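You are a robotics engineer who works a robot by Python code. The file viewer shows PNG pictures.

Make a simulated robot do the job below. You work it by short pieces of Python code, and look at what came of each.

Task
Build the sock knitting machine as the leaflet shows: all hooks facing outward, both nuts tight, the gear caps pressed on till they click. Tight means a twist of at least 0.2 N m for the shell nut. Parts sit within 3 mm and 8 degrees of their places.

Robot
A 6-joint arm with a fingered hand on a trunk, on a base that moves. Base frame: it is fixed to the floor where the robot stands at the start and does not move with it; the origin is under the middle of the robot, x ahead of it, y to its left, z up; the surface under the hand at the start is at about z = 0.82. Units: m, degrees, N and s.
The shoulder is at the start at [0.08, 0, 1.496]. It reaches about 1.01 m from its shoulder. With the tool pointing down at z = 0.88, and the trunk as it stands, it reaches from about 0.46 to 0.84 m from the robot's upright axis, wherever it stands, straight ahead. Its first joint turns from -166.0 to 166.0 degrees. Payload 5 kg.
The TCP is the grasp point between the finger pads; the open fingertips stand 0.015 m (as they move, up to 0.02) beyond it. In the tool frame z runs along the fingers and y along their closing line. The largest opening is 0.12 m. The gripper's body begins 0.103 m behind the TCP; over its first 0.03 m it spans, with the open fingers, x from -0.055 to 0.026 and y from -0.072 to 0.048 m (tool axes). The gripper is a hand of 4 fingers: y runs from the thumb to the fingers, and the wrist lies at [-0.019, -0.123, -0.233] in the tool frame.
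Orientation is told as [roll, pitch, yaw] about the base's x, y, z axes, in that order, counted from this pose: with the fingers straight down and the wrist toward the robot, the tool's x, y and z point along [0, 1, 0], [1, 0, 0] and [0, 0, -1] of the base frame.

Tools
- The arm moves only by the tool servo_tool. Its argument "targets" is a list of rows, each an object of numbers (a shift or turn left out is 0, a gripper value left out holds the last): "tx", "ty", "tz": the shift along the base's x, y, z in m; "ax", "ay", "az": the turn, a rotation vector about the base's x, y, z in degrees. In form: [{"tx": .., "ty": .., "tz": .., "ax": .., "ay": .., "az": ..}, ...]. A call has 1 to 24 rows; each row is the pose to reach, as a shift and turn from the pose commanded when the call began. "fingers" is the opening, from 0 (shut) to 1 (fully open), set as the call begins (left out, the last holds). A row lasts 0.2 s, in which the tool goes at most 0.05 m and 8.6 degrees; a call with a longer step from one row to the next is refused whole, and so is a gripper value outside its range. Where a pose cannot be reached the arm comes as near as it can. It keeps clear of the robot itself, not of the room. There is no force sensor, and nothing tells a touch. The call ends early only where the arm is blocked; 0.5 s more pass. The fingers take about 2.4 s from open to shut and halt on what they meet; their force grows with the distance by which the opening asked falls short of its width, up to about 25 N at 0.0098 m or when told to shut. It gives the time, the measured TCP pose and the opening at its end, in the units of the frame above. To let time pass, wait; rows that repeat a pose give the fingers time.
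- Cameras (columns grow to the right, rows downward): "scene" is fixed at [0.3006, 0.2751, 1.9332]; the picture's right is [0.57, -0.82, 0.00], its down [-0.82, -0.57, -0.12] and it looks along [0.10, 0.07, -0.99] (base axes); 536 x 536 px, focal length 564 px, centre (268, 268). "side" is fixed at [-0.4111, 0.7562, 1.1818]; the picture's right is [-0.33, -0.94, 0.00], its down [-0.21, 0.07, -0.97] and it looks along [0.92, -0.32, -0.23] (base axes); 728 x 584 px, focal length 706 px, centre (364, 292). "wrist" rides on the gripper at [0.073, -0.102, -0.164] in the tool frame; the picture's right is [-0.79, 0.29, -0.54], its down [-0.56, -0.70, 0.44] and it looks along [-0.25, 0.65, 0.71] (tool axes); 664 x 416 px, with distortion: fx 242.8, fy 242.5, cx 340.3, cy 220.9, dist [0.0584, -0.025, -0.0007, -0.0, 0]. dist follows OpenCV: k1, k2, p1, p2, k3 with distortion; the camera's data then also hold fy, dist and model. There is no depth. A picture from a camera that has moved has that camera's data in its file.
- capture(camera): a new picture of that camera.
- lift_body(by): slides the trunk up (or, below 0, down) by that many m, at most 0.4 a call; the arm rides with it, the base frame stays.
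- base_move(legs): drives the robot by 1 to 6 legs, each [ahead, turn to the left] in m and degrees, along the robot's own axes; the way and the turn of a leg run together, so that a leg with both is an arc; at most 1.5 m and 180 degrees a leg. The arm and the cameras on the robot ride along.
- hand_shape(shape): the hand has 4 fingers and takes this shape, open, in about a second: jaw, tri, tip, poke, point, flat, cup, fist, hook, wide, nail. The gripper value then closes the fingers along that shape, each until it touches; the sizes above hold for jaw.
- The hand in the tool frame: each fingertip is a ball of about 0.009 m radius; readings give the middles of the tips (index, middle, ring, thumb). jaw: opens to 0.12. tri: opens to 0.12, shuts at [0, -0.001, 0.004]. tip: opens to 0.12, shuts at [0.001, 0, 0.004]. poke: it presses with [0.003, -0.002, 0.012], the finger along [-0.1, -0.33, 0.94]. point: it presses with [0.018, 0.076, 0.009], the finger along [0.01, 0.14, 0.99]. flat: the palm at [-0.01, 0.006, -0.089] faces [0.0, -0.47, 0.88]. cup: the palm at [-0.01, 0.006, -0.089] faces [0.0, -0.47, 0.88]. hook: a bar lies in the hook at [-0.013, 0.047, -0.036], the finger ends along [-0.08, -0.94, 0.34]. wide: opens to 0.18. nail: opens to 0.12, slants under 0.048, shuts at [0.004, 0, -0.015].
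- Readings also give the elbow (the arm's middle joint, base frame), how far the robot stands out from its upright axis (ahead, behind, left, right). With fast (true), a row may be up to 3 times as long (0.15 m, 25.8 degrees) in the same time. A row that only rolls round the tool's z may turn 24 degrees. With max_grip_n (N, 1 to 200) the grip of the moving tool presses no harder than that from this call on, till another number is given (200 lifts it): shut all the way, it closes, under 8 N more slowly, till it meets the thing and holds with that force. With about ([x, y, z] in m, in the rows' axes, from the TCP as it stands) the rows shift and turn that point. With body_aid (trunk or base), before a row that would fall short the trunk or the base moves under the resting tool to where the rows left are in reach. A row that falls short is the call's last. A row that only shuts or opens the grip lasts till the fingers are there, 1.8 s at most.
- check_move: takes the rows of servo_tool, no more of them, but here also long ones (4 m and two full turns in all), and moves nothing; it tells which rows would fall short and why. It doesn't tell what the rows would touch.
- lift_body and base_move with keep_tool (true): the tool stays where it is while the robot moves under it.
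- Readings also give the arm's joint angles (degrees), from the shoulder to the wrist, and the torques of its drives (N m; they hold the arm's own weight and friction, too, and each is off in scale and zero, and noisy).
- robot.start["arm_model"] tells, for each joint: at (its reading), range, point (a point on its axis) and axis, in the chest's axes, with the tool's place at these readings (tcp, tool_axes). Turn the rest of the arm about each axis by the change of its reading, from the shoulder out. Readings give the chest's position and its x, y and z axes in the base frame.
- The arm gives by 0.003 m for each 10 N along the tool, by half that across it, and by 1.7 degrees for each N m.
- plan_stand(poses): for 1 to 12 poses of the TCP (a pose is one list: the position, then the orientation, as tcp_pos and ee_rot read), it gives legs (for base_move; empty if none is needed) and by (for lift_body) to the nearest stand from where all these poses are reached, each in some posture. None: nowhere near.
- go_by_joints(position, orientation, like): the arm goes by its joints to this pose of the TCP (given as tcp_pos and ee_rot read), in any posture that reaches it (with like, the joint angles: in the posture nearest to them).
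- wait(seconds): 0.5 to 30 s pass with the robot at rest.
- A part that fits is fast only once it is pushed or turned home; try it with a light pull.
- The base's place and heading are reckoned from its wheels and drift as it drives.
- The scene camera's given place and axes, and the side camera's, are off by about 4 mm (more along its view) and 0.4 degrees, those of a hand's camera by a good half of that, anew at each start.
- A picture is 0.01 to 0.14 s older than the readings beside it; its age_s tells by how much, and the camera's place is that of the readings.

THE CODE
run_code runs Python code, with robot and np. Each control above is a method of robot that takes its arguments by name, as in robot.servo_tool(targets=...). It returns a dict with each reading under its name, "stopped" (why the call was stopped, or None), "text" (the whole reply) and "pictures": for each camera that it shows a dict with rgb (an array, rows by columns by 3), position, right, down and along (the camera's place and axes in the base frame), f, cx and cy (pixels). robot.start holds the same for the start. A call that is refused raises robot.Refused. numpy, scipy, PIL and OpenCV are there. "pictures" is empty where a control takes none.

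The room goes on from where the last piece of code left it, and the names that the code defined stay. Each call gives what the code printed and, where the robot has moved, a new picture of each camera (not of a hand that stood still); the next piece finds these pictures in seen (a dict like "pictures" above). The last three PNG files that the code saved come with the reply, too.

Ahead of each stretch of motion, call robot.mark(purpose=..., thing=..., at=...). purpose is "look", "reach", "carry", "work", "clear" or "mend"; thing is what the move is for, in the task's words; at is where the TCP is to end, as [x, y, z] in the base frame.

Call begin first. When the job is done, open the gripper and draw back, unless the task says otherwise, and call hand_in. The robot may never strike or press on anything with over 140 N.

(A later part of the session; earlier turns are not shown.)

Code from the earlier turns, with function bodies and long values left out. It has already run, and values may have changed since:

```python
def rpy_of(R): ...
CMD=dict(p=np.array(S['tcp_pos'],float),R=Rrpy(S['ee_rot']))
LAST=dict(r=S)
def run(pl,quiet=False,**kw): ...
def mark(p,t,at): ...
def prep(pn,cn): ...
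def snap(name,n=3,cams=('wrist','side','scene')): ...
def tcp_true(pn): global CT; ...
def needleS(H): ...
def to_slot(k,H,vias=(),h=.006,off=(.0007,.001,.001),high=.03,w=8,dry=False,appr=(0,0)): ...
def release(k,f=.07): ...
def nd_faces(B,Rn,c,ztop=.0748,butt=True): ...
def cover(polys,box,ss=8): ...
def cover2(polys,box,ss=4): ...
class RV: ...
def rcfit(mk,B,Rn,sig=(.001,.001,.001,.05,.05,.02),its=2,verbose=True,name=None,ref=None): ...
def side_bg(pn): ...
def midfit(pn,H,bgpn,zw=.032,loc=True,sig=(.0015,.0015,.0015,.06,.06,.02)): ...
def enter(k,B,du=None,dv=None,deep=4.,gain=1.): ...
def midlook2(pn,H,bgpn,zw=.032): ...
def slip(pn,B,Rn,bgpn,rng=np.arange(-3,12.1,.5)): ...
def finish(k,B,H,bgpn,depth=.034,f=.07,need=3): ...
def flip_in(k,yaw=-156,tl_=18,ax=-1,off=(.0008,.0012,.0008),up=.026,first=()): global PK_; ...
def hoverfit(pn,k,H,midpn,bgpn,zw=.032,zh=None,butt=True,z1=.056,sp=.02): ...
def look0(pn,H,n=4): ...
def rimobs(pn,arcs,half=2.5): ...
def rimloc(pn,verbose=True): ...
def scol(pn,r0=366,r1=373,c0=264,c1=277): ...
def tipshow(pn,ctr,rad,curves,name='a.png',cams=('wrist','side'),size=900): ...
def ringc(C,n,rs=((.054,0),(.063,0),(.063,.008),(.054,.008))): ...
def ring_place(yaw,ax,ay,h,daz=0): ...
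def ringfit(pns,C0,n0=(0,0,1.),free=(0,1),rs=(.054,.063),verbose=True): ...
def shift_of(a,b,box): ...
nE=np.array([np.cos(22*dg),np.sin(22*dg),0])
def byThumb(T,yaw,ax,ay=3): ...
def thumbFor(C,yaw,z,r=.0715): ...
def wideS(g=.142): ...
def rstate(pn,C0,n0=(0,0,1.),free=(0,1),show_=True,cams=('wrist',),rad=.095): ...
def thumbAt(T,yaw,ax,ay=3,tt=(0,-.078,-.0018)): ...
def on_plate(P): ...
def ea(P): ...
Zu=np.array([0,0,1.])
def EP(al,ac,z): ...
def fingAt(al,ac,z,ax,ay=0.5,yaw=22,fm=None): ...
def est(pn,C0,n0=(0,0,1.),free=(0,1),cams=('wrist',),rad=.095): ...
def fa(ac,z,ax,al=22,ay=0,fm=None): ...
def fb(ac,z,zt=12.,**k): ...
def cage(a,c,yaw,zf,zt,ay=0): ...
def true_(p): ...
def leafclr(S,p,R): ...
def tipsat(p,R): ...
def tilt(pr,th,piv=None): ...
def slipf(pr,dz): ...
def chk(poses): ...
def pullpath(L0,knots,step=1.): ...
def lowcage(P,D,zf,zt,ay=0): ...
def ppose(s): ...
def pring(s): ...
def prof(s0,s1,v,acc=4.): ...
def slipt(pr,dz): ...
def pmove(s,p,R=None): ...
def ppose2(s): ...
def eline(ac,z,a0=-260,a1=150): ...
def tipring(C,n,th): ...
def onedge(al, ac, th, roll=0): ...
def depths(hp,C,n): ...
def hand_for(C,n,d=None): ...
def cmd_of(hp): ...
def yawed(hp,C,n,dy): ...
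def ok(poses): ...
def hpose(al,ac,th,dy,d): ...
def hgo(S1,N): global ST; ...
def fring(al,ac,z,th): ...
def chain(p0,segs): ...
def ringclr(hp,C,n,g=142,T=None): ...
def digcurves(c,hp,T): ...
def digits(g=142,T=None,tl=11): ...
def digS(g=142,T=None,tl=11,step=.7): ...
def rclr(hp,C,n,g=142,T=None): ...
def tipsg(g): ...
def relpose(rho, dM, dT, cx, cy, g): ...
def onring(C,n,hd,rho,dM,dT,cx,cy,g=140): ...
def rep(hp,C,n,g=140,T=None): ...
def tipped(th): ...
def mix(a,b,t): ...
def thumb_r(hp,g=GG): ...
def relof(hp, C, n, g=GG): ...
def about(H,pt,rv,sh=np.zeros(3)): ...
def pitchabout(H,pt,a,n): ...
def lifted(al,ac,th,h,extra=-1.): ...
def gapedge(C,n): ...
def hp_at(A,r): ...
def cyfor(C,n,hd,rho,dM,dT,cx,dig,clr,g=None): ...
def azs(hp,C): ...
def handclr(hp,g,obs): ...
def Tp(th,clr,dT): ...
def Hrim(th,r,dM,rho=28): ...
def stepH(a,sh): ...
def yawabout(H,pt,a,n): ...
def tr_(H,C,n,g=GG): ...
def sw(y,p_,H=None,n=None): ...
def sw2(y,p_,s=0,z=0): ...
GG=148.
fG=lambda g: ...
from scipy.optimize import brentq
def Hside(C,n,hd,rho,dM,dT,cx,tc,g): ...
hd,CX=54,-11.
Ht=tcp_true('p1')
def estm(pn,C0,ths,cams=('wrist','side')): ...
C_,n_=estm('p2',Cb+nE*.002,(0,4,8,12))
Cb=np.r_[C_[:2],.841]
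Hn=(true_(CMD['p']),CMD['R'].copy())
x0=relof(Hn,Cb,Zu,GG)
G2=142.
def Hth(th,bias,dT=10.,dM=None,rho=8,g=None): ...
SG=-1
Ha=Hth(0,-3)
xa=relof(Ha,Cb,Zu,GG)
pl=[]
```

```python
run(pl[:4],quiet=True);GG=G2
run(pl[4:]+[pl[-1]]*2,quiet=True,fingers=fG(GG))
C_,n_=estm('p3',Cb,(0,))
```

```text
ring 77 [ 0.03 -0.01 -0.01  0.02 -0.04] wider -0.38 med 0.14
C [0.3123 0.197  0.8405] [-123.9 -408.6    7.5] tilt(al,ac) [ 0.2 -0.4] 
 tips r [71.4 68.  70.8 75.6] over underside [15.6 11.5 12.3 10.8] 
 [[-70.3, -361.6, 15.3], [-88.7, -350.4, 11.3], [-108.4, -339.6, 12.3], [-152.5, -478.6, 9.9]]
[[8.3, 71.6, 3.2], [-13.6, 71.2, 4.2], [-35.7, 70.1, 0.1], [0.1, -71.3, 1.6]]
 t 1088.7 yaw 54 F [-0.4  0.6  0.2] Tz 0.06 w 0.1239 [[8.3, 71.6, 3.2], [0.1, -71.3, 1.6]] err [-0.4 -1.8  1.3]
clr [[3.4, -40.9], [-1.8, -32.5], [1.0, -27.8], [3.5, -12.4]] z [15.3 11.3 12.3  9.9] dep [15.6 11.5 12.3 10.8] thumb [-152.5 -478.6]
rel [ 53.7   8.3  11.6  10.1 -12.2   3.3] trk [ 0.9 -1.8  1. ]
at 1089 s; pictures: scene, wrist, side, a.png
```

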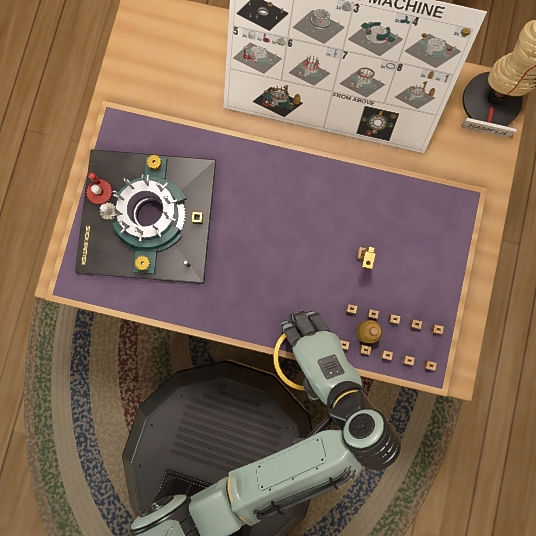

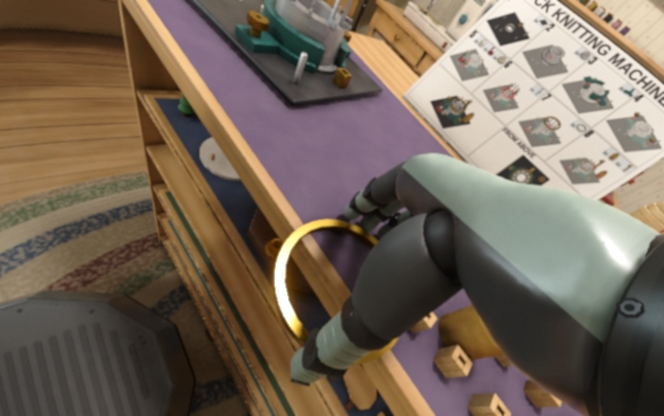

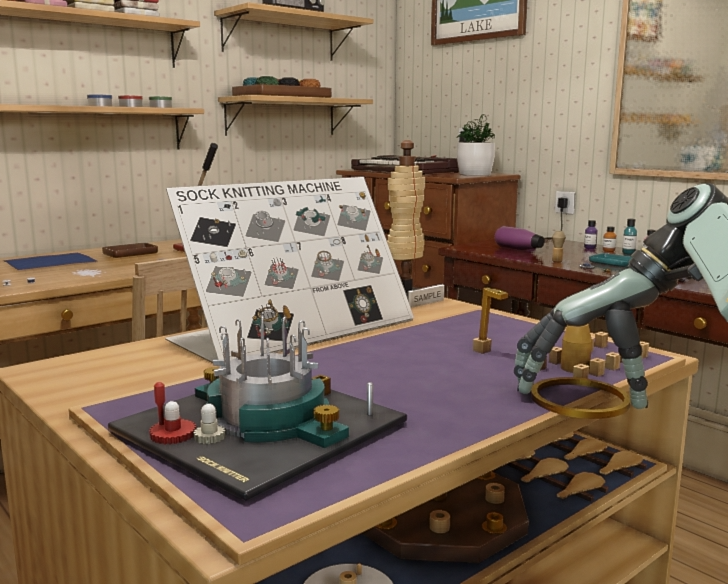

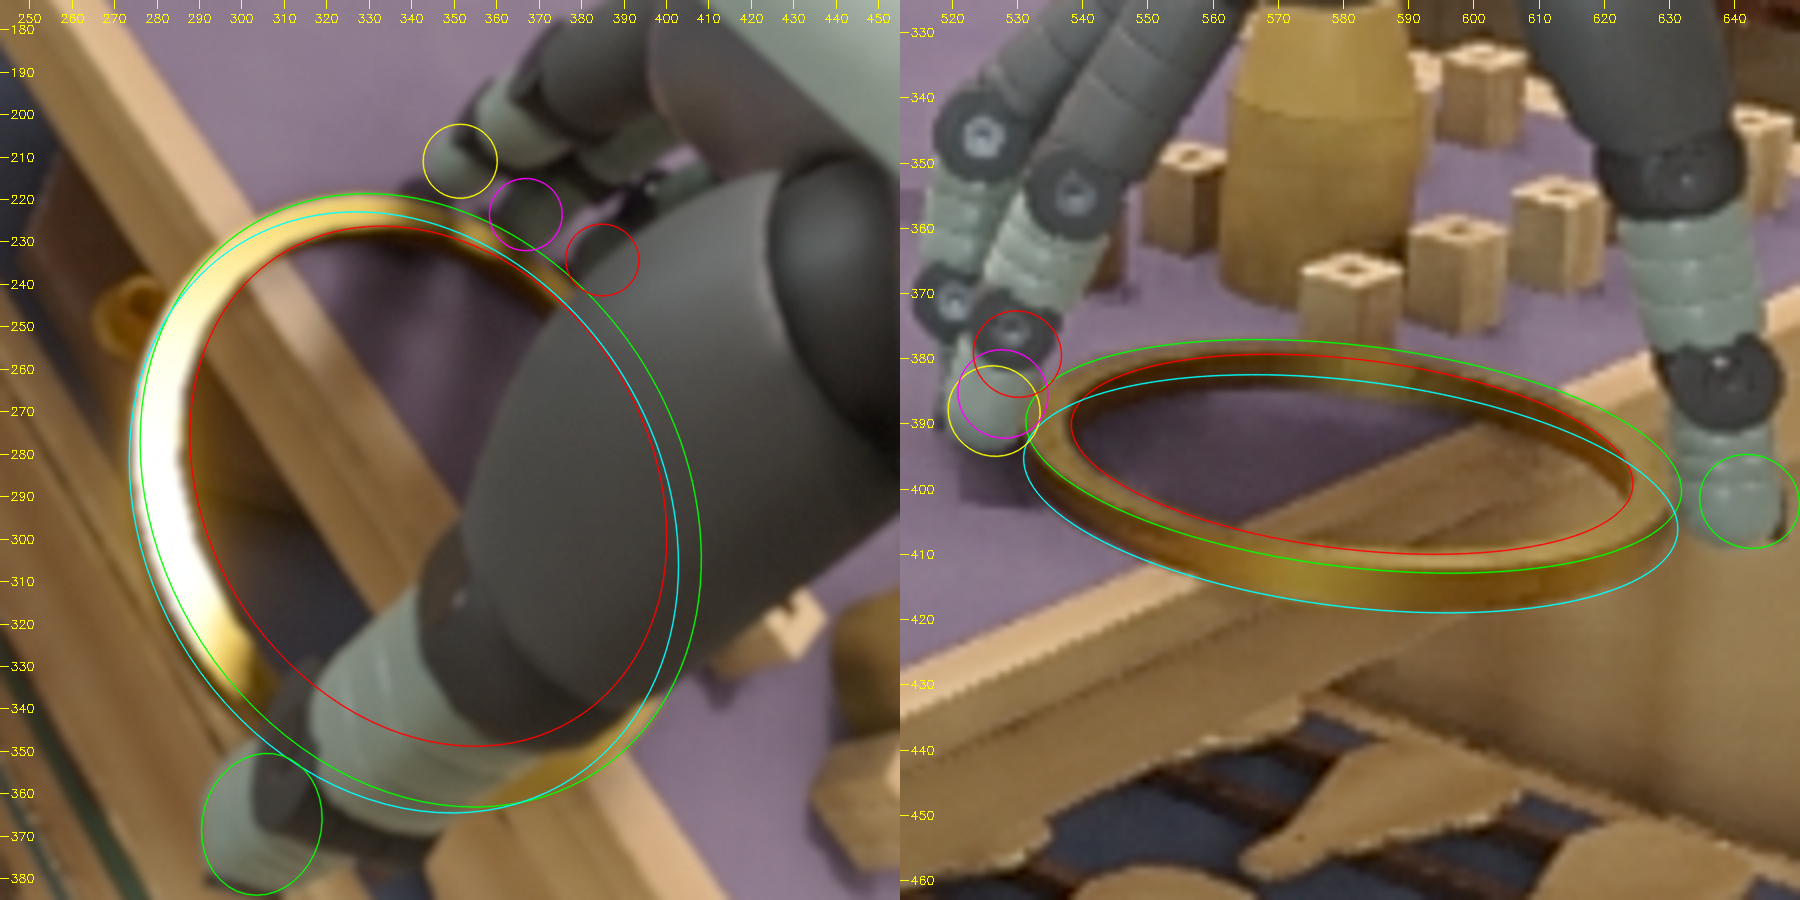

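```python
pl=[cmd_of(Hth(th,b,dT=10.5)) for th,b in ((0,-.5),(0,2.2),(.5,3.8),(2.5,4.6),(5,5.2),(7.5,5.6),(9.3,5.9),(10,6))]
run(pl,quiet=True)
C_,n_=estm('p4',Cb+nE*.002,(0,4,8,12))
```

```text
ring 78 [ 0.61  0.05 -0.11  0.71 -1.62] wider -0.22 med 0.24
C [0.3122 0.1984 0.8431] [-122.6 -408.2   10.1] tilt(al,ac) [  0.1 -13.1] 
 tips r [75.9 72.6 76.9 69.6] over underside [-0.9 -5.1 -5.5 14.5] 
 [[-66.2, -356.7, 12.9], [-84.9, -344.8, 11.4], [-104.2, -332.4, 13.9], [-147.8, -472.8, 1.7]]
[[8.6, 69.8, 3.4], [-13.6, 69.9, 3.9], [-36.4, 70.5, 0.3], [0.6, -72.3, 2.1]]
 t 1090.8 yaw 54 F [-0.2  2.4  0.7] Tz -0.09 w 0.1231 [[8.6, 69.8, 3.4], [0.6, -72.3, 2.1]] err [-0.5 -2.4  0.7]
clr [[1.5, -17.8], [2.9, 27.2], [7.0, 21.0], [-0.3, -43.1]] z [12.9 11.4 13.9  1.7] dep [-0.9 -5.1 -5.5 14.5] thumb [-147.8 -472.8]
rel [ 53.9   9.7  -5.4  14.1 -12.   -3.7] trk [ 0.8 -1.6  0.6]
at 1091 s; pictures: scene, wrist, side, a.png
```

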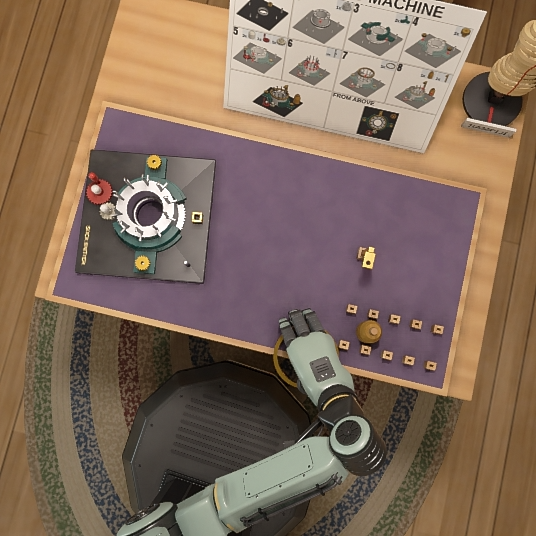

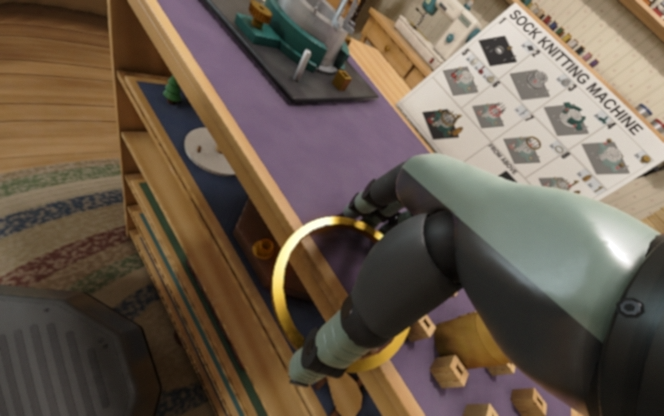

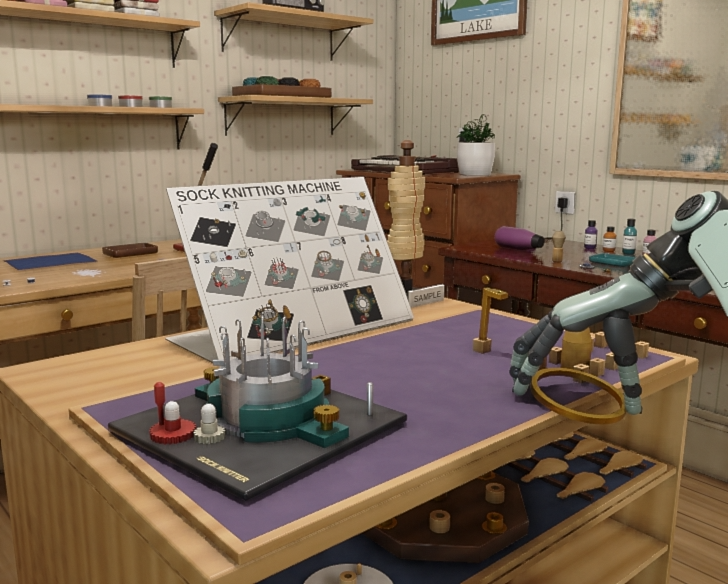

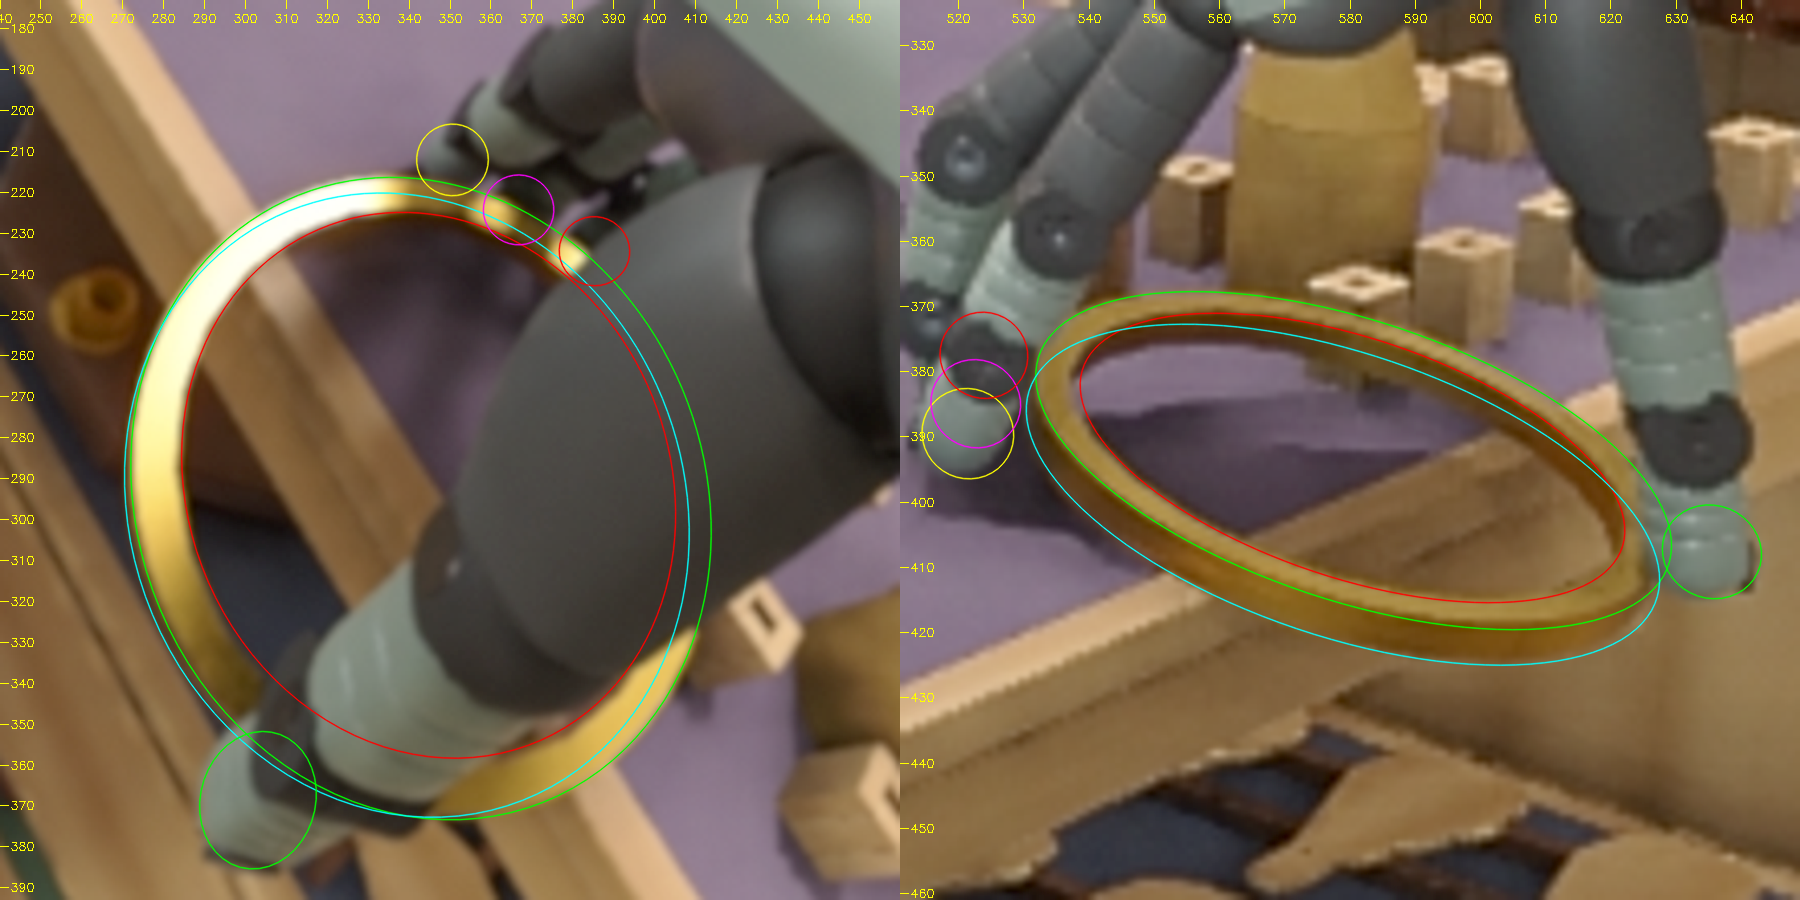

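```python
Cr,nr=C_.copy(),n_.copy();th0=-np.degrees(np.arcsin(nr@nE))
Ht=tcp_true('p4');trk=(Ht[0]-true_(CMD['p']));print(th0,np.round(rclr(Ht,Cr,nr,GG),1).tolist())
def Hq(th,dM,dT,tc,rho=9.5,cx=-12.,w=0.):
    C,n=tipring(Cr,nr,th0-th);H,cy=Hside(C,n,hd,rho,dM,dT,cx,tc,GG);return (H[0]-trk*w,H[1]),H,C,n
import scipy.optimize as so
def Hside(C,n,hd,rho,dM,dT,cx,tc,g):
    f=lambda cy:rclr(onring(C,n,hd,rho,dM,dT,cx,cy,g),C,n,g)[3,0]-tc
    cy=brentq(f,-8,14);return onring(C,n,hd,rho,dM,dT,cx,cy,g),cy
seq=[(14,-6.3,13.8,-1.4,.9),(15.5,-8,13,-1.5,.7),(17,-9.8,11.5,-1.6,.5),(17.7,-10.5,9,-1.8,.3),(18,-11,6,-2.1,.2),(18,-11,4,-2.3,.2)]
pl=[]
for th,dM,dT,tc,w in seq:
    Hc,H,C,n=Hq(th,dM,dT,tc,w=w);pl.append(cmd_of(Hc));print(th,np.round((pl[-1][0]-CMD['p'])@CMD['R']*1e3,1),end=' ');rep(H,C,n,GG)
for dT in (-2,-8,-13):
    Hc,H,C,n=Hq(18,-11,dT,-3);rep(H,C,n,GG)
```

```text
13.177013860818244 [[2.4, -19.2], [4.0, 26.3], [7.3, 19.4], [-1.5, -47.2]]
14 [ 0.  -0.7  0.6] clr [[1.7, -19.2], [3.9, 31.0], [7.2, 22.8], [-1.4, -43.7]] z [13.  11.5 14.7  0.4] dep [-2.  -6.3 -6.  13.8] thumb [-147.9 -471.7]
15.5 [ 0.1 -1.6  1.8] clr [[0.6, -19.1], [4.4, 39.2], [7.3, 29.5], [-1.5, -37.0]] z [12.8 11.6 15.1 -1.8] dep [-3.7 -8.  -7.7 13. ] thumb [-148.2 -471.9]
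17 [-0.  -2.7  3.5] clr [[-0.7, -18.8], [4.9, 38.6], [7.6, 36.5], [-1.6, -25.3]] z [12.5 11.7 15.4 -4.9] dep [-5.5 -9.8 -9.5 11.5] thumb [-148.7 -472.1]
17.7 [-0.1 -3.5  5.2] clr [[-1.6, -20.5], [4.9, 39.2], [7.7, 37.0], [-1.8, -21.7]] z [12.5 11.8 15.7 -8.1] dep [ -6.2 -10.5 -10.2   9. ] thumb [-149.  -471.8]
18 [-0.4 -3.9  7. ] clr [[-2.5, -24.2], [4.9, 38.9], [7.7, 36.7], [-2.1, -19.8]] z [ 12.2  11.6  15.6 -11.4] dep [ -6.7 -11.  -10.7   6. ] thumb [-149.4 -471.4]
18 [-0.7 -4.1  8. ] clr [[-2.9, -25.3], [4.7, 36.2], [7.6, 34.5], [-2.3, -20.3]] z [ 12.2  11.5  15.5 -13.4] dep [ -6.7 -11.  -10.7   4. ] thumb [-149.6 -471.1]
clr [[-4.0, -28.1], [4.4, 33.6], [7.3, 32.3], [-3.0, -17.4]] z [ 12.1  11.5  15.5 -19.3] dep [ -6.6 -11.  -10.7  -2. ] thumb [-150.  -469.8]
clr [[-5.4, -24.2], [3.6, 31.9], [6.7, 30.9], [-3.0, -13.3]] z [ 11.9  11.3  15.3 -25.2] dep [ -6.6 -11.  -10.7  -8. ] thumb [-150.5 -468.6]
clr [[-6.7, -33.5], [2.8, 30.3], [6.0, 29.5], [-3.0, -17.0]] z [ 11.7  11.1  15.1 -30.2] dep [ -6.6 -11.  -10.7 -13. ] thumb [-150.9 -467.7]
at 1091 s; pictures: none, as the robot has not moved
```

```python
run(pl,quiet=True)
C_,n_=estm('p5',Cr,(8,12,16,20,24))
```

```text
ring 66 [-0.98 -0.13 -0.48  0.22 -1.6 ] wider -0.21 med 0.11
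C [0.3078 0.1968 0.8449] [-122.4 -412.9   11.9] tilt(al,ac) [  0.5 -27.2] 
 tips r [74.6 68.4 72.1 69.3] over underside [-17.3 -24.  -26.6  14.1] 
 [[-66.6, -357.3, 12.5], [-85.8, -346.9, 10.8], [-105.1, -334.8, 14.4], [-147.9, -472.6, -13.1]]
[[8.2, 71.6, 2.4], [-13.6, 69.9, 3.9], [-36.4, 70.5, 0.3], [0.6, -71.6, 2.0]]
 t 1092.6 yaw 54 F [-0.6  0.8  2.4] Tz -0.13 w 0.1214 [[8.2, 71.6, 2.4], [0.6, -71.6, 2.0]] err [-0.3 -1.6 -0.1]
clr [[-3.1, -13.5], [11.1, 9.0], [15.9, 12.4], [-0.7, -42.3]] z [ 12.5  10.8  14.4 -13.1] dep [-17.3 -24.  -26.6  14.1] thumb [-147.9 -472.6]
rel [ 54.5  15.4 -24.5  13.5 -12.1  -2.1] trk [ 1.3 -0.   0.4]
at 1093 s; pictures: scene, wrist, side, a.png
```

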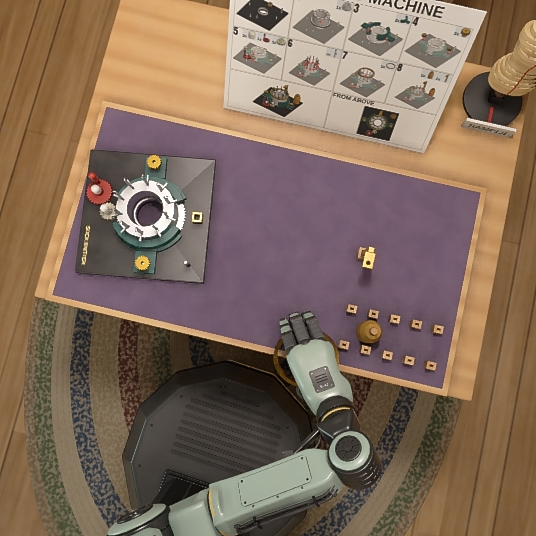

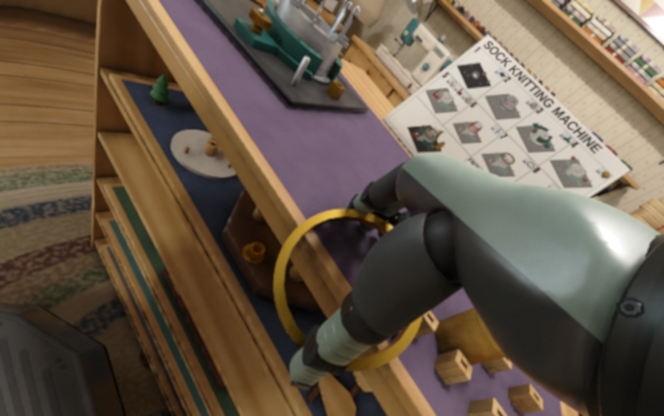

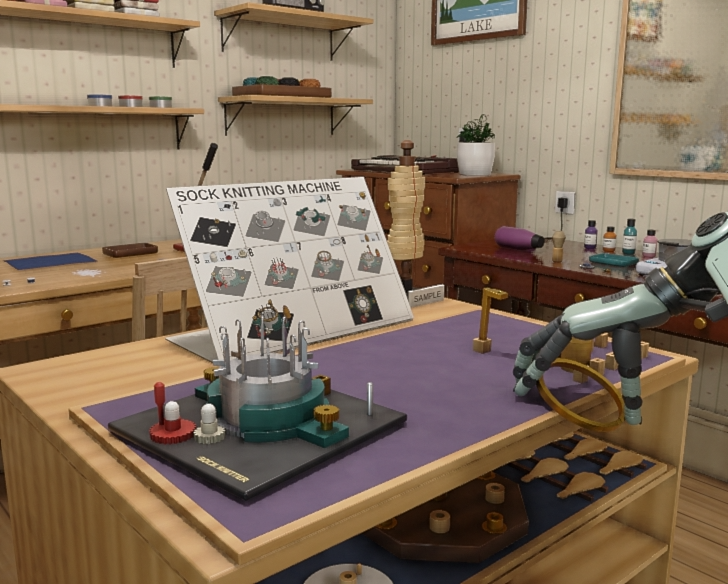

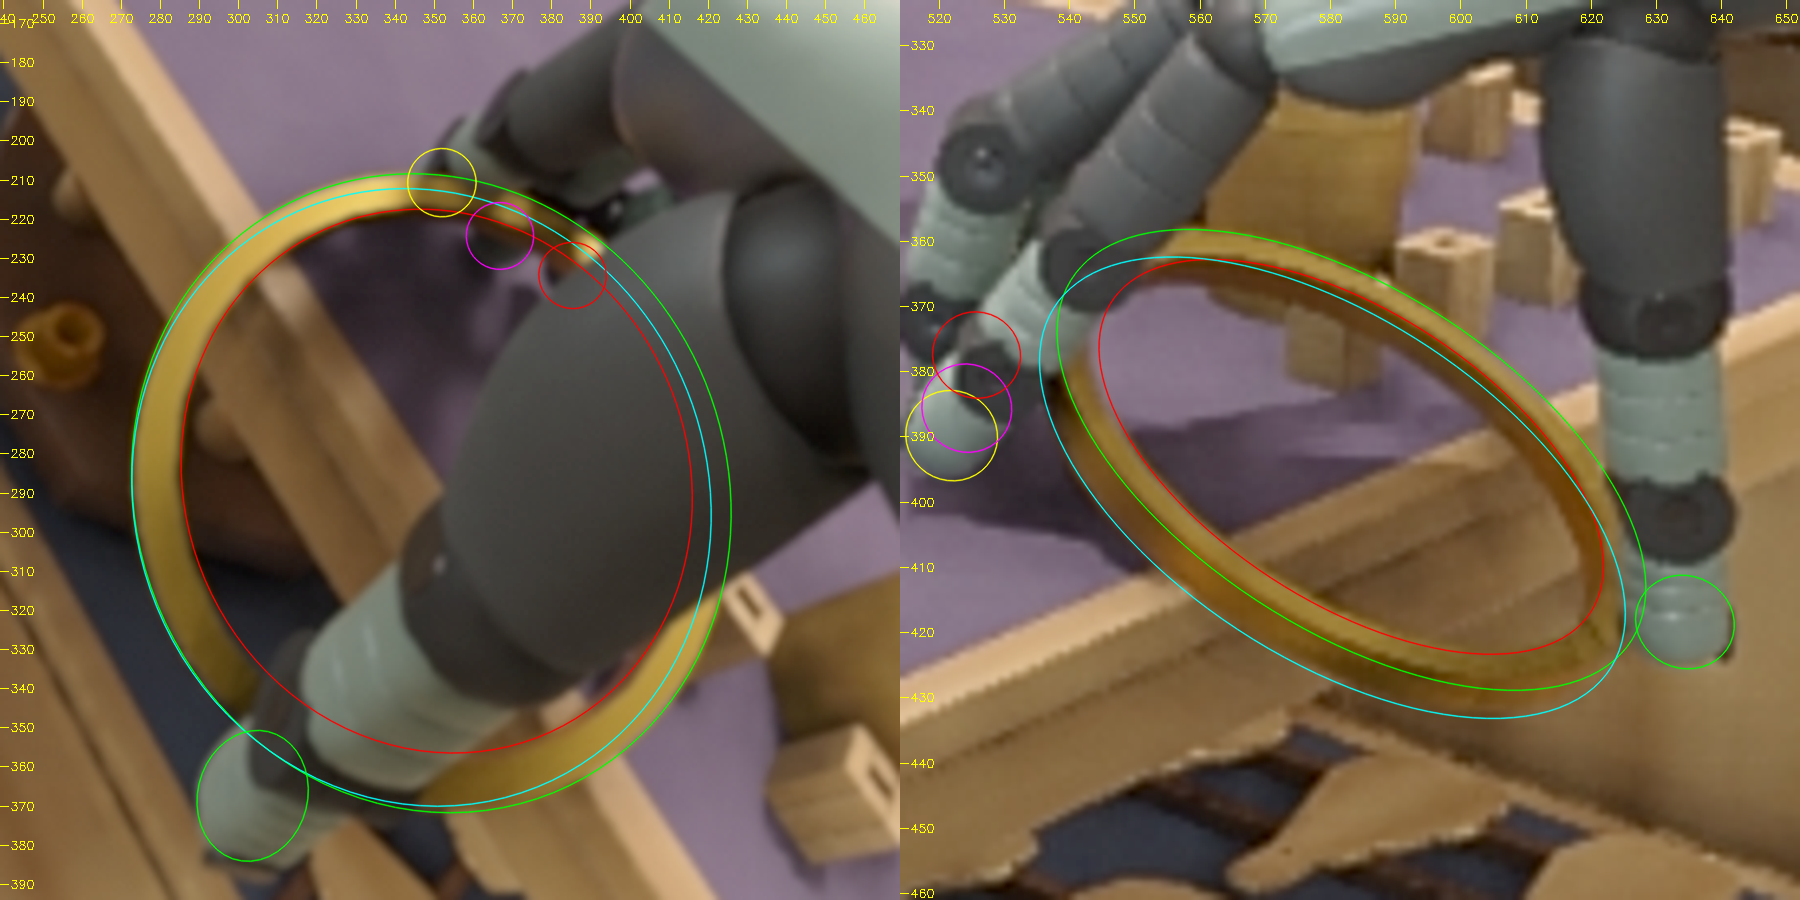

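```python
Cr,nr=C_.copy(),n_.copy();th0=-np.degrees(np.arcsin(nr@nE));Cf,nf=tipring(Cr,nr,th0);print(ea(Cf),nf)
Cb=np.r_[Cf[:2],.841]
def Hz(th,dT,tc,rho,zM=12.,cx=-12.,h=None,g=None,C0=None):
    g=g or GG;C,n=tipring(Cb if C0 is None else C0,Zu,-th);h=h or hd;dM=-5.
    for i in range(3):
        H,cy=Hside(C,n,h,rho,dM,dT,cx,tc,g);z=((H[0]+tipsg(g)[:3]@H[1].T)[:,2].min()-.833)*1e3;dM+=zM-z
    H,cy=Hside(C,n,h,rho,dM,dT,cx,tc,g);return H,C,n
pl=[]
for th,dT,tc,rho in ((25.5,13.7,-1.5,15),(22,13.7,-1.5,14),(17.5,13.7,-1.5,13),(13,13.7,-1.5,12),(8.5,13.7,-1.5,11),(4.5,13.7,-1.4,10.5),(1.5,13.5,-1.2,10),(0,13,0,10),(0,9,1.3,10),(0,5,1.3,10),(0,4,1.3,10)):
    H,C,n=Hz(th,dT,tc,rho);pl.append(cmd_of(H));print(th,np.round((pl[-1][0]-CMD['p'])@CMD['R']*1e3,1),np.round(rpy_of(H[1]),1),end=' ');rep(H,C,n,GG)
```

```text
[-122.4 -408.     7.6] [-0.0033  0.008   1.    ]
25.5 [ 1.8  0.1 -1.8] [ 1.6 -9.9 53.8] clr [[-2.8, -15.4], [11.9, 45.4], [15.3, 44.0], [-1.5, -43.4]] z [ 13.3  12.   15.3 -10.4] dep [-14.3 -20.6 -22.4  13.7] thumb [-147.5 -472.6]
22 [ 2.1  0.3 -3.6] [ 2.4 -8.7 53.9] clr [[-1.4, -18.7], [9.2, 44.0], [12.6, 41.9], [-1.5, -43.4]] z [13.6 12.  15.  -7.1] dep [-10.2 -16.2 -17.6  13.7] thumb [-147.5 -473.1]
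17.5 [ 2.3  0.7 -5.8] [ 3.8 -7.  53.9] clr [[0.6, -19.4], [6.1, 41.0], [9.4, 40.5], [-1.5, -43.4]] z [14.1 12.  14.5 -2.8] dep [ -4.8 -10.5 -11.5  13.7] thumb [-147.5 -473.5]
13 [ 2.3  1.4 -8.1] [ 5.1 -5.4 54. ] clr [[2.4, -19.9], [3.5, 23.7], [7.0, 20.6], [-1.5, -43.4]] z [14.7 12.  14.   1.5] dep [ 0.5 -4.7 -5.4 13.7] thumb [-147.6 -473.5]
8.5 [  2.1   2.3 -10.3] [ 6.5 -3.9 54. ] clr [[4.4, -20.3], [3.1, -0.0], [6.7, -0.0], [-1.5, -43.4]] z [15.2 12.  13.5  5.7] dep [ 5.9  1.   0.7 13.7] thumb [-147.6 -473.2]
4.5 [  1.7   3.1 -12.2] [ 8.1 -2.5 54. ] clr [[6.2, -22.2], [3.3, -0.0], [7.0, -0.0], [-1.4, -42.7]] z [15.8 12.  12.9  9.5] dep [10.9  6.2  6.1 13.7] thumb [-147.7 -472.8]
1.5 [  1.3   3.5 -13.6] [ 9.2 -1.6 54. ] clr [[7.3, -25.1], [3.2, -10.3], [6.9, -8.2], [-1.2, -39.8]] z [16.2 12.  12.4 12.1] dep [14.6 10.1 10.2 13.5] thumb [-148.  -472.6]
0 [  1.1   2.1 -14.4] [10.  -1.3 54. ] clr [[6.6, -34.9], [2.0, -22.8], [5.6, -17.2], [0.0, -30.7]] z [16.5 12.  12.1 13. ] dep [16.5 12.  12.1 13. ] thumb [-148.9 -473.8]
0 [  1.1  -1.1 -13. ] [10.  -2.9 54. ] clr [[4.5, -41.9], [-0.4, -30.5], [3.2, -21.1], [1.3, -12.3]] z [16.5 12.  12.1  9. ] dep [16.5 12.  12.1  9. ] thumb [-150.4 -476.1]
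0 [  1.1  -2.3 -11.2] [10.  -4.5 54. ] clr [[3.8, -44.7], [-1.1, -33.7], [2.5, -22.5], [1.3, -9.2]] z [16.5 12.  12.1  5. ] dep [16.5 12.  12.1  5. ] thumb [-150.7 -476.7]
0 [  1.1  -2.6 -10.7] [10.  -4.9 54. ] clr [[3.7, -45.3], [-1.2, -34.5], [2.3, -22.8], [1.3, -7.6]] z [16.5 12.  12.1  4. ] dep [16.5 12.  12.1  4. ] thumb [-150.8 -476.8]
at 1093 s; pictures: none, as the robot has not moved
```

```python
run(pl[:8],quiet=True);GG=146.
pl2=[cmd_of(Hz(0,dT,tc,10)[0]) for dT,tc in ((11,1.5),(7,1.5),(4.5,1.3),(4,1.3))]
run(pl2,quiet=True,fingers=fG(GG))
C_,n_=estm('p6',Cb,(0,))
```

```text
ring 77 [-0.57 -0.26 -0.21  0.05 -0.47] wider -0.29 med 0.06
C [0.3108 0.195  0.8408] [-125.2 -410.8    7.8] tilt(al,ac) [ 0.1 -0.3] 
 tips r [77.2 74.3 78.6 74. ] over underside [17.7 12.3 13.   6.9] 
 [[-67.4, -359.6, 17.7], [-85.6, -347.9, 12.4], [-103.2, -335.4, 13.2], [-150.5, -480.3, 6.4]]
[[7.7, 71.9, 1.8], [-14.6, 71.9, 3.3], [-35.7, 73.4, -1.1], [0.2, -74.9, 0.0]]
 t 1095.7 yaw 54 F [-0.   0.5 -0. ] Tz 0.05 w 0.1276 [[7.7, 71.9, 1.8], [0.2, -74.9, 0.0]] err [ 0.4 -2.2  0.5]
clr [[9.3, -33.5], [4.2, -20.1], [8.4, -17.4], [1.2, -8.4]] z [17.7 12.4 13.2  6.4] dep [17.7 12.3 13.   6.9] thumb [-150.5 -480.3]
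rel [ 53.5  10.2  11.8   4.7 -14.6  -2.2] trk [ 1.7 -0.7  0.2]
at 1096 s; pictures: scene, wrist, side, a.png
```

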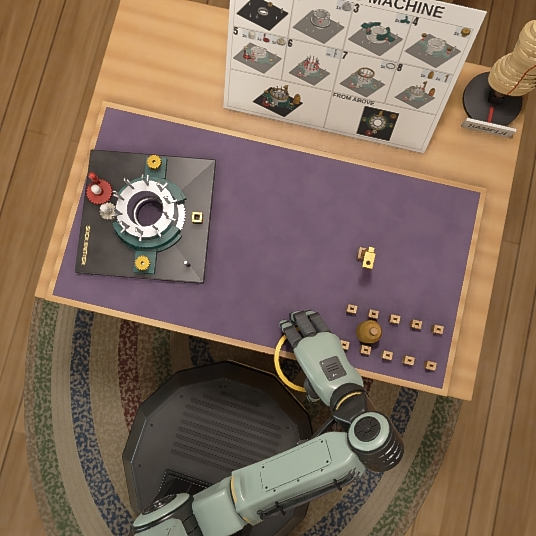

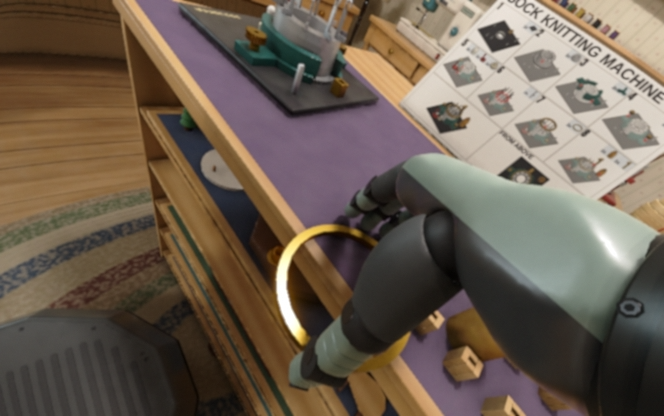

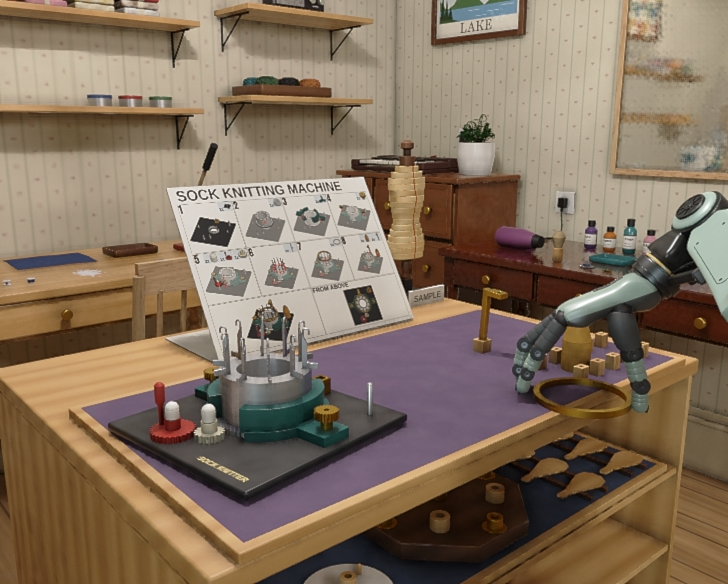

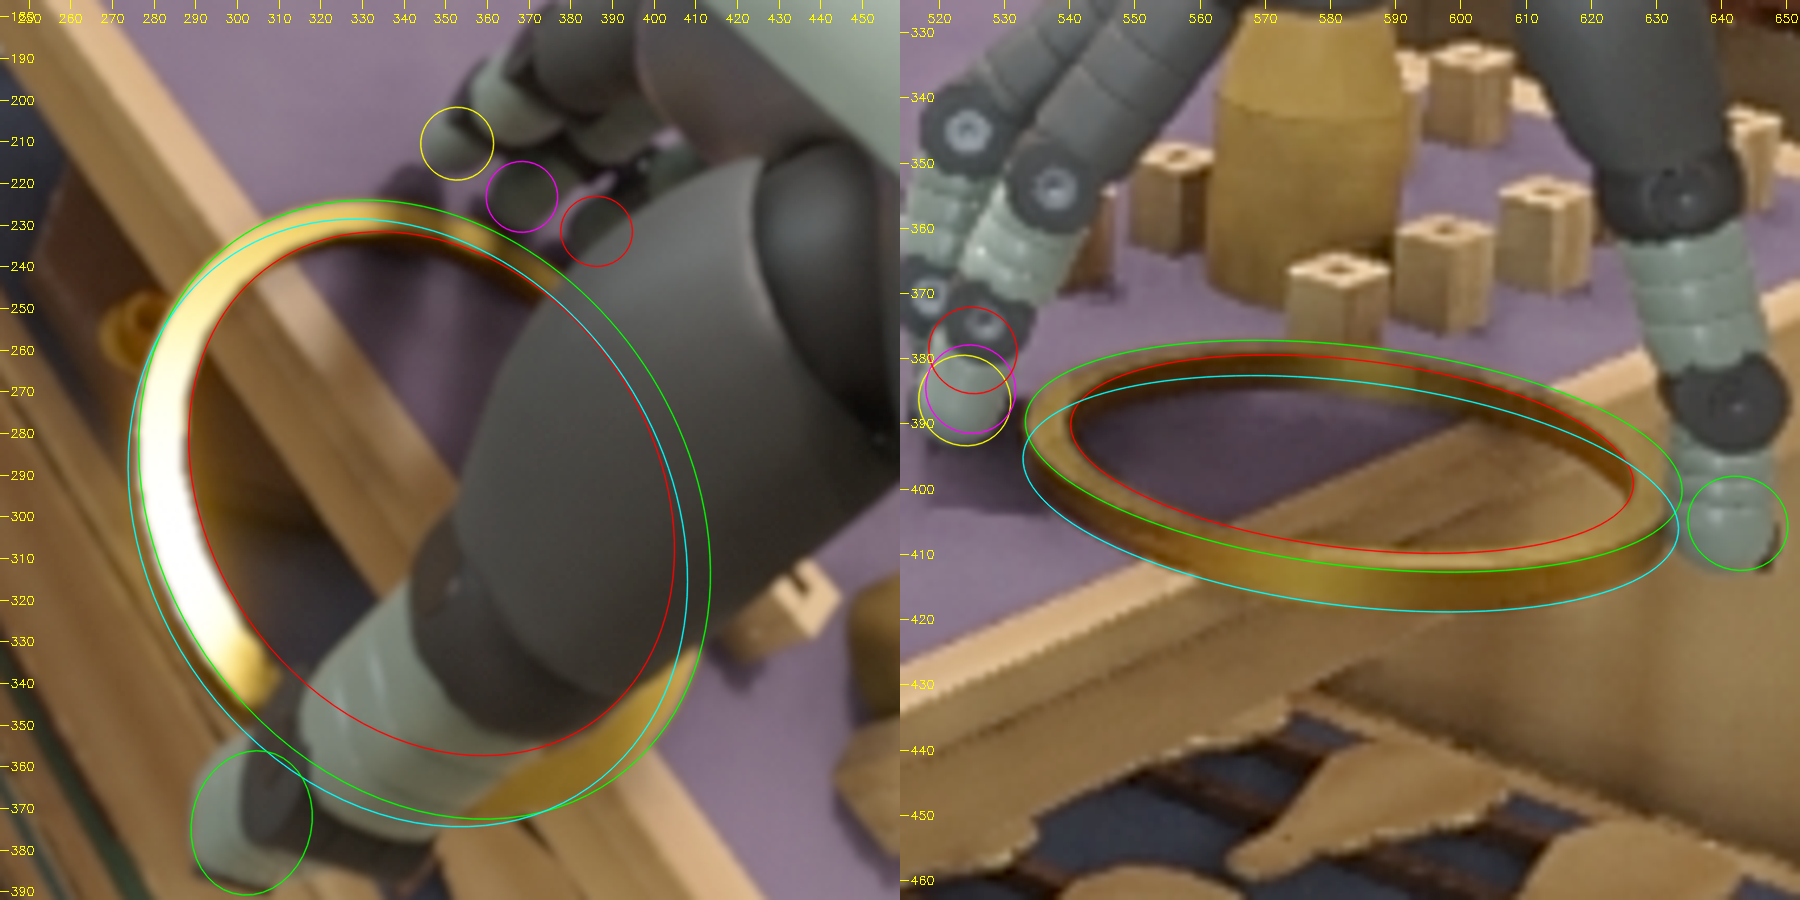

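```python
Cb=np.r_[C_[:2],.841];hd=55
def HF(th,b,dT=3.5,rho=10,cx=-11.5,zM=12.):
    H,C,n=Hz(th,dT,-1.,rho,zM=zM,cx=cx);u=H[1][:,1]*[1,1,0];u/=np.linalg.norm(u);return H[0]+u*b*1e-3,H[1]
pl=[cmd_of(HF(th,b)) for th,b in ((0,0),(0,2.2),(.6,3.4),(2.5,4.),(5,4.4),(7.5,4.7),(9.3,4.9),(10,5))]
for H in pl: print(np.round((H[0]-CMD['p'])@CMD['R']*1e3,1),ea(true_(H[0])+H[1]@tipsg(GG)[3]))
run(pl,quiet=True)
C_,n_=estm('p7',Cb+nE*.002,(0,4,8,12))
```

```text
[-1.4 -1.9 -0.1] [-154.  -477.     3.5]
[-1.4  0.3  0. ] [-152.8 -475.1    3.5]
[-1.3  1.4  0.5] [-152.2 -474.2    2.9]
[-1.3  1.6  1.6] [-151.9 -473.8    1. ]
[-1.4  1.6  3.1] [-151.7 -473.6   -1.6]
[-1.5  1.6  4.5] [-151.6 -473.3   -4.1]
[-1.7  1.6  5.6] [-151.6 -473.1   -6. ]
[-1.7  1.6  6. ] [-151.5 -473.    -6.7]
ring 84 [-0.05 -0.11 -0.06 -0.01 -0.07] wider -0.11 med 0.15
C [0.3125 0.1957 0.8415] [-125.2 -408.9    8.5] tilt(al,ac) [-0.1 -7. ] 
 tips r [77.1 74.7 79.7 71.1] over underside [8.5 3.8 5.2 4.6] 
 [[-68.2, -357.5, 15.5], [-86.4, -345.0, 12.3], [-103.7, -332.4, 15.2], [-152.6, -473.6, -3.0]]
[[7.7, 71.9, 1.8], [-14.6, 71.9, 3.3], [-35.7, 73.4, -1.1], [0.5, -72.7, -0.5]]
 t 1097.6 yaw 55 F [-0.8  2.1  1.2] Tz 0.01 w 0.1277 [[7.7, 71.9, 1.8], [0.5, -72.7, -0.5]] err [-0.5 -1.6  0.7]
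clr [[5.0, -27.4], [3.8, -0.0], [8.8, -0.0], [-2.1, -10.0]] z [15.5 12.3 15.2 -3. ] dep [8.5 3.8 5.2 4.6] thumb [-152.6 -473.6]
rel [ 54.8   8.2   3.2   1.7 -12.   -2.6] trk [-1.2 -0.9 -0.5]
at 1098 s; pictures: scene, wrist, side, a.png
```

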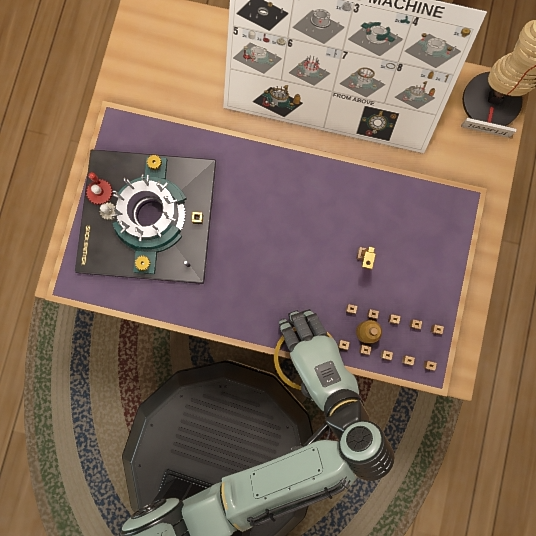

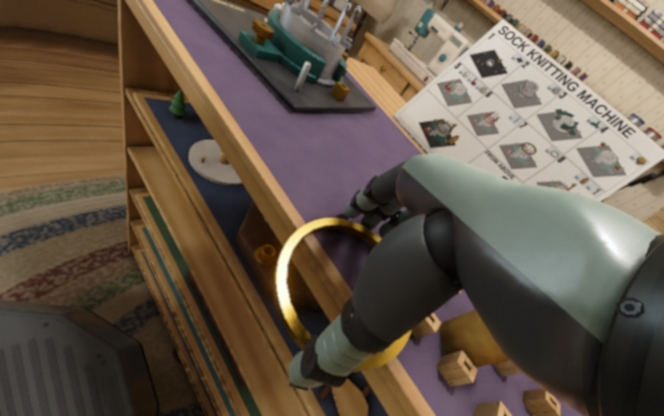

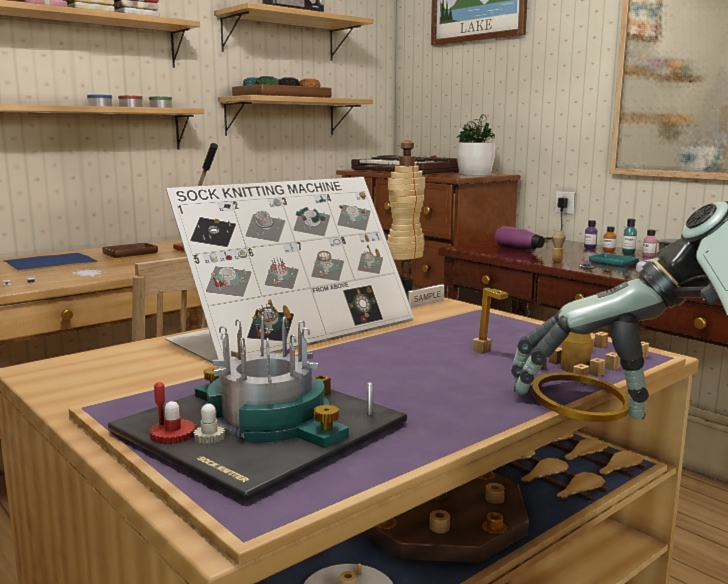

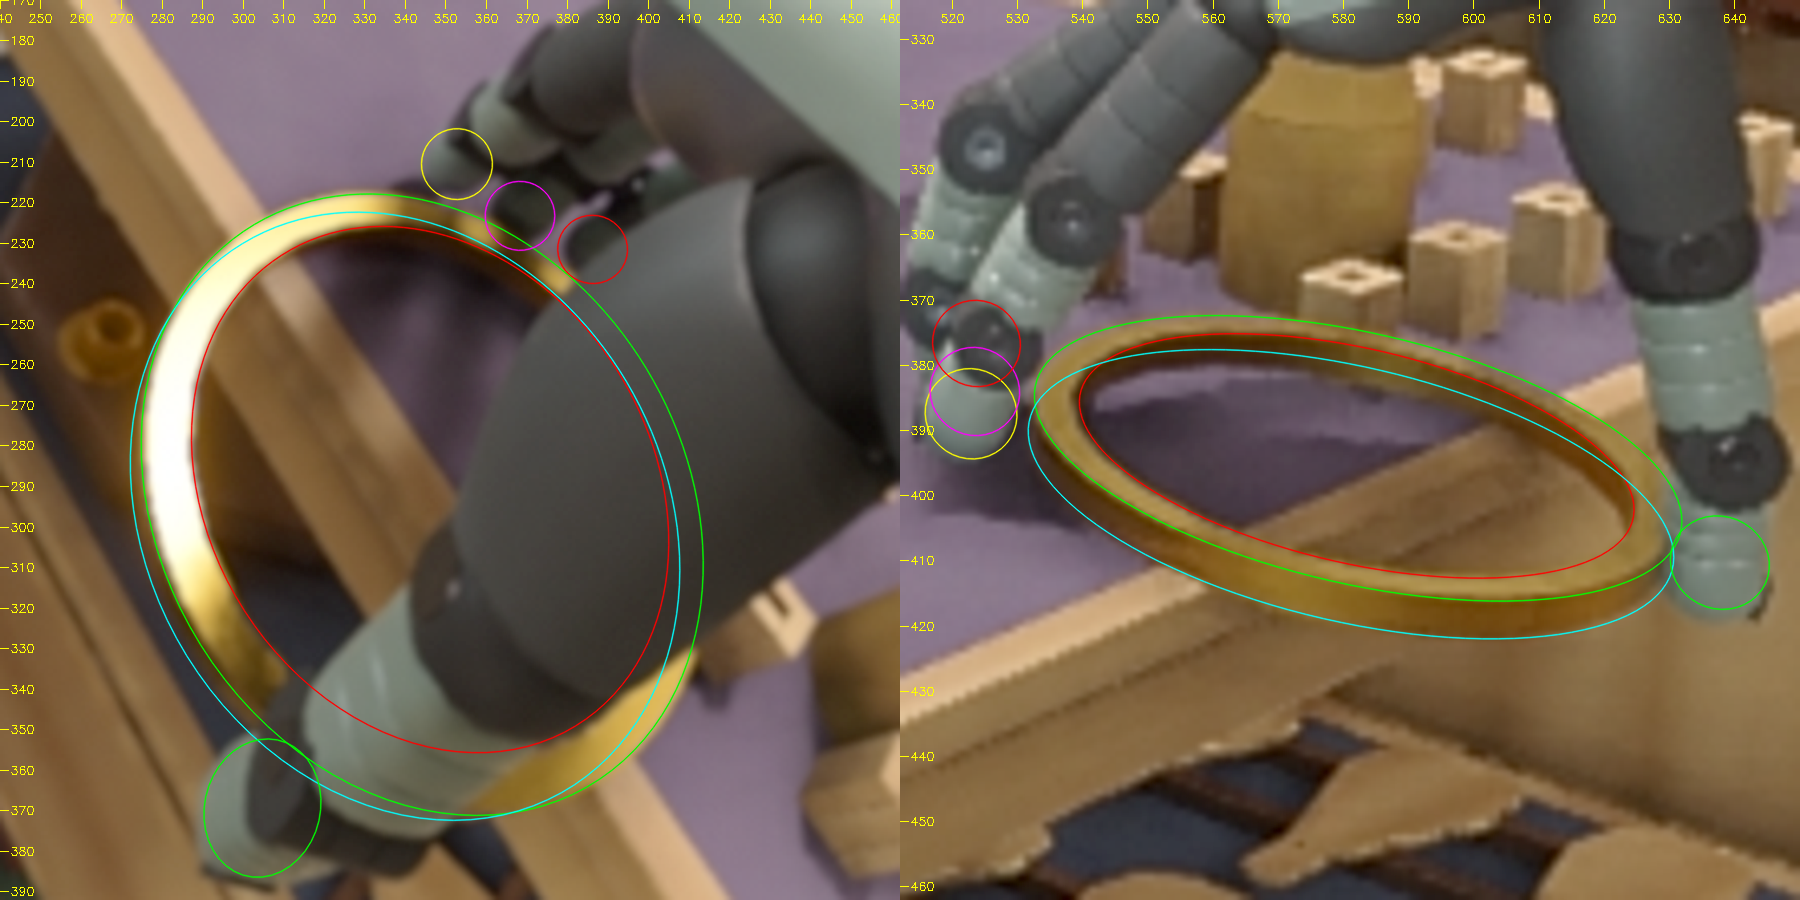

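```python
pl=[cmd_of(HF(th,b,zM=11.7)) for th,b in ((11.2,5.2),(13.5,5.5),(16,5.8),(18.5,6.1),(20.3,6.3),(21,6.4))]
run(pl,quiet=True)
C_,n_=estm('p8',C_,(8,12,16,20))
```

```text
ring 66 [-0.39  0.02  0.02 -0.16  0.38] wider 0.13 med 0.17
C [0.3118 0.1965 0.8447] [-124.2 -409.2   11.7] tilt(al,ac) [  0.3 -18.4] 
 tips r [75.5 72.  76.8 74.8] over underside [ -6.6 -11.6 -10.6   3.2] 
 [[-67.1, -357.7, 13.4], [-85.7, -345.3, 12.5], [-102.9, -333.3, 17.7], [-152.1, -473.5, -15.0]]
[[7.7, 71.9, 1.8], [-14.6, 71.9, 3.3], [-35.7, 73.4, -1.1], [0.5, -74.3, 0.1]]
 t 1099.1 yaw 55 F [0.  3.1 0.7] Tz -0.18 w 0.1276 [[7.7, 71.9, 1.8], [0.5, -74.3, 0.1]] err [-1.5 -1.9  0.5]
clr [[-1.6, -25.6], [6.2, 37.3], [9.4, 34.4], [0.5, -18.1]] z [ 13.4  12.5  17.7 -15. ] dep [ -6.6 -11.6 -10.6   3.2] thumb [-152.1 -473.5]
rel [ 54.7   8.9 -12.3   0.9 -13.5  -0.6] trk [ 0.2 -1.4 -1. ]
at 1099 s; pictures: scene, wrist, side, a.png
```

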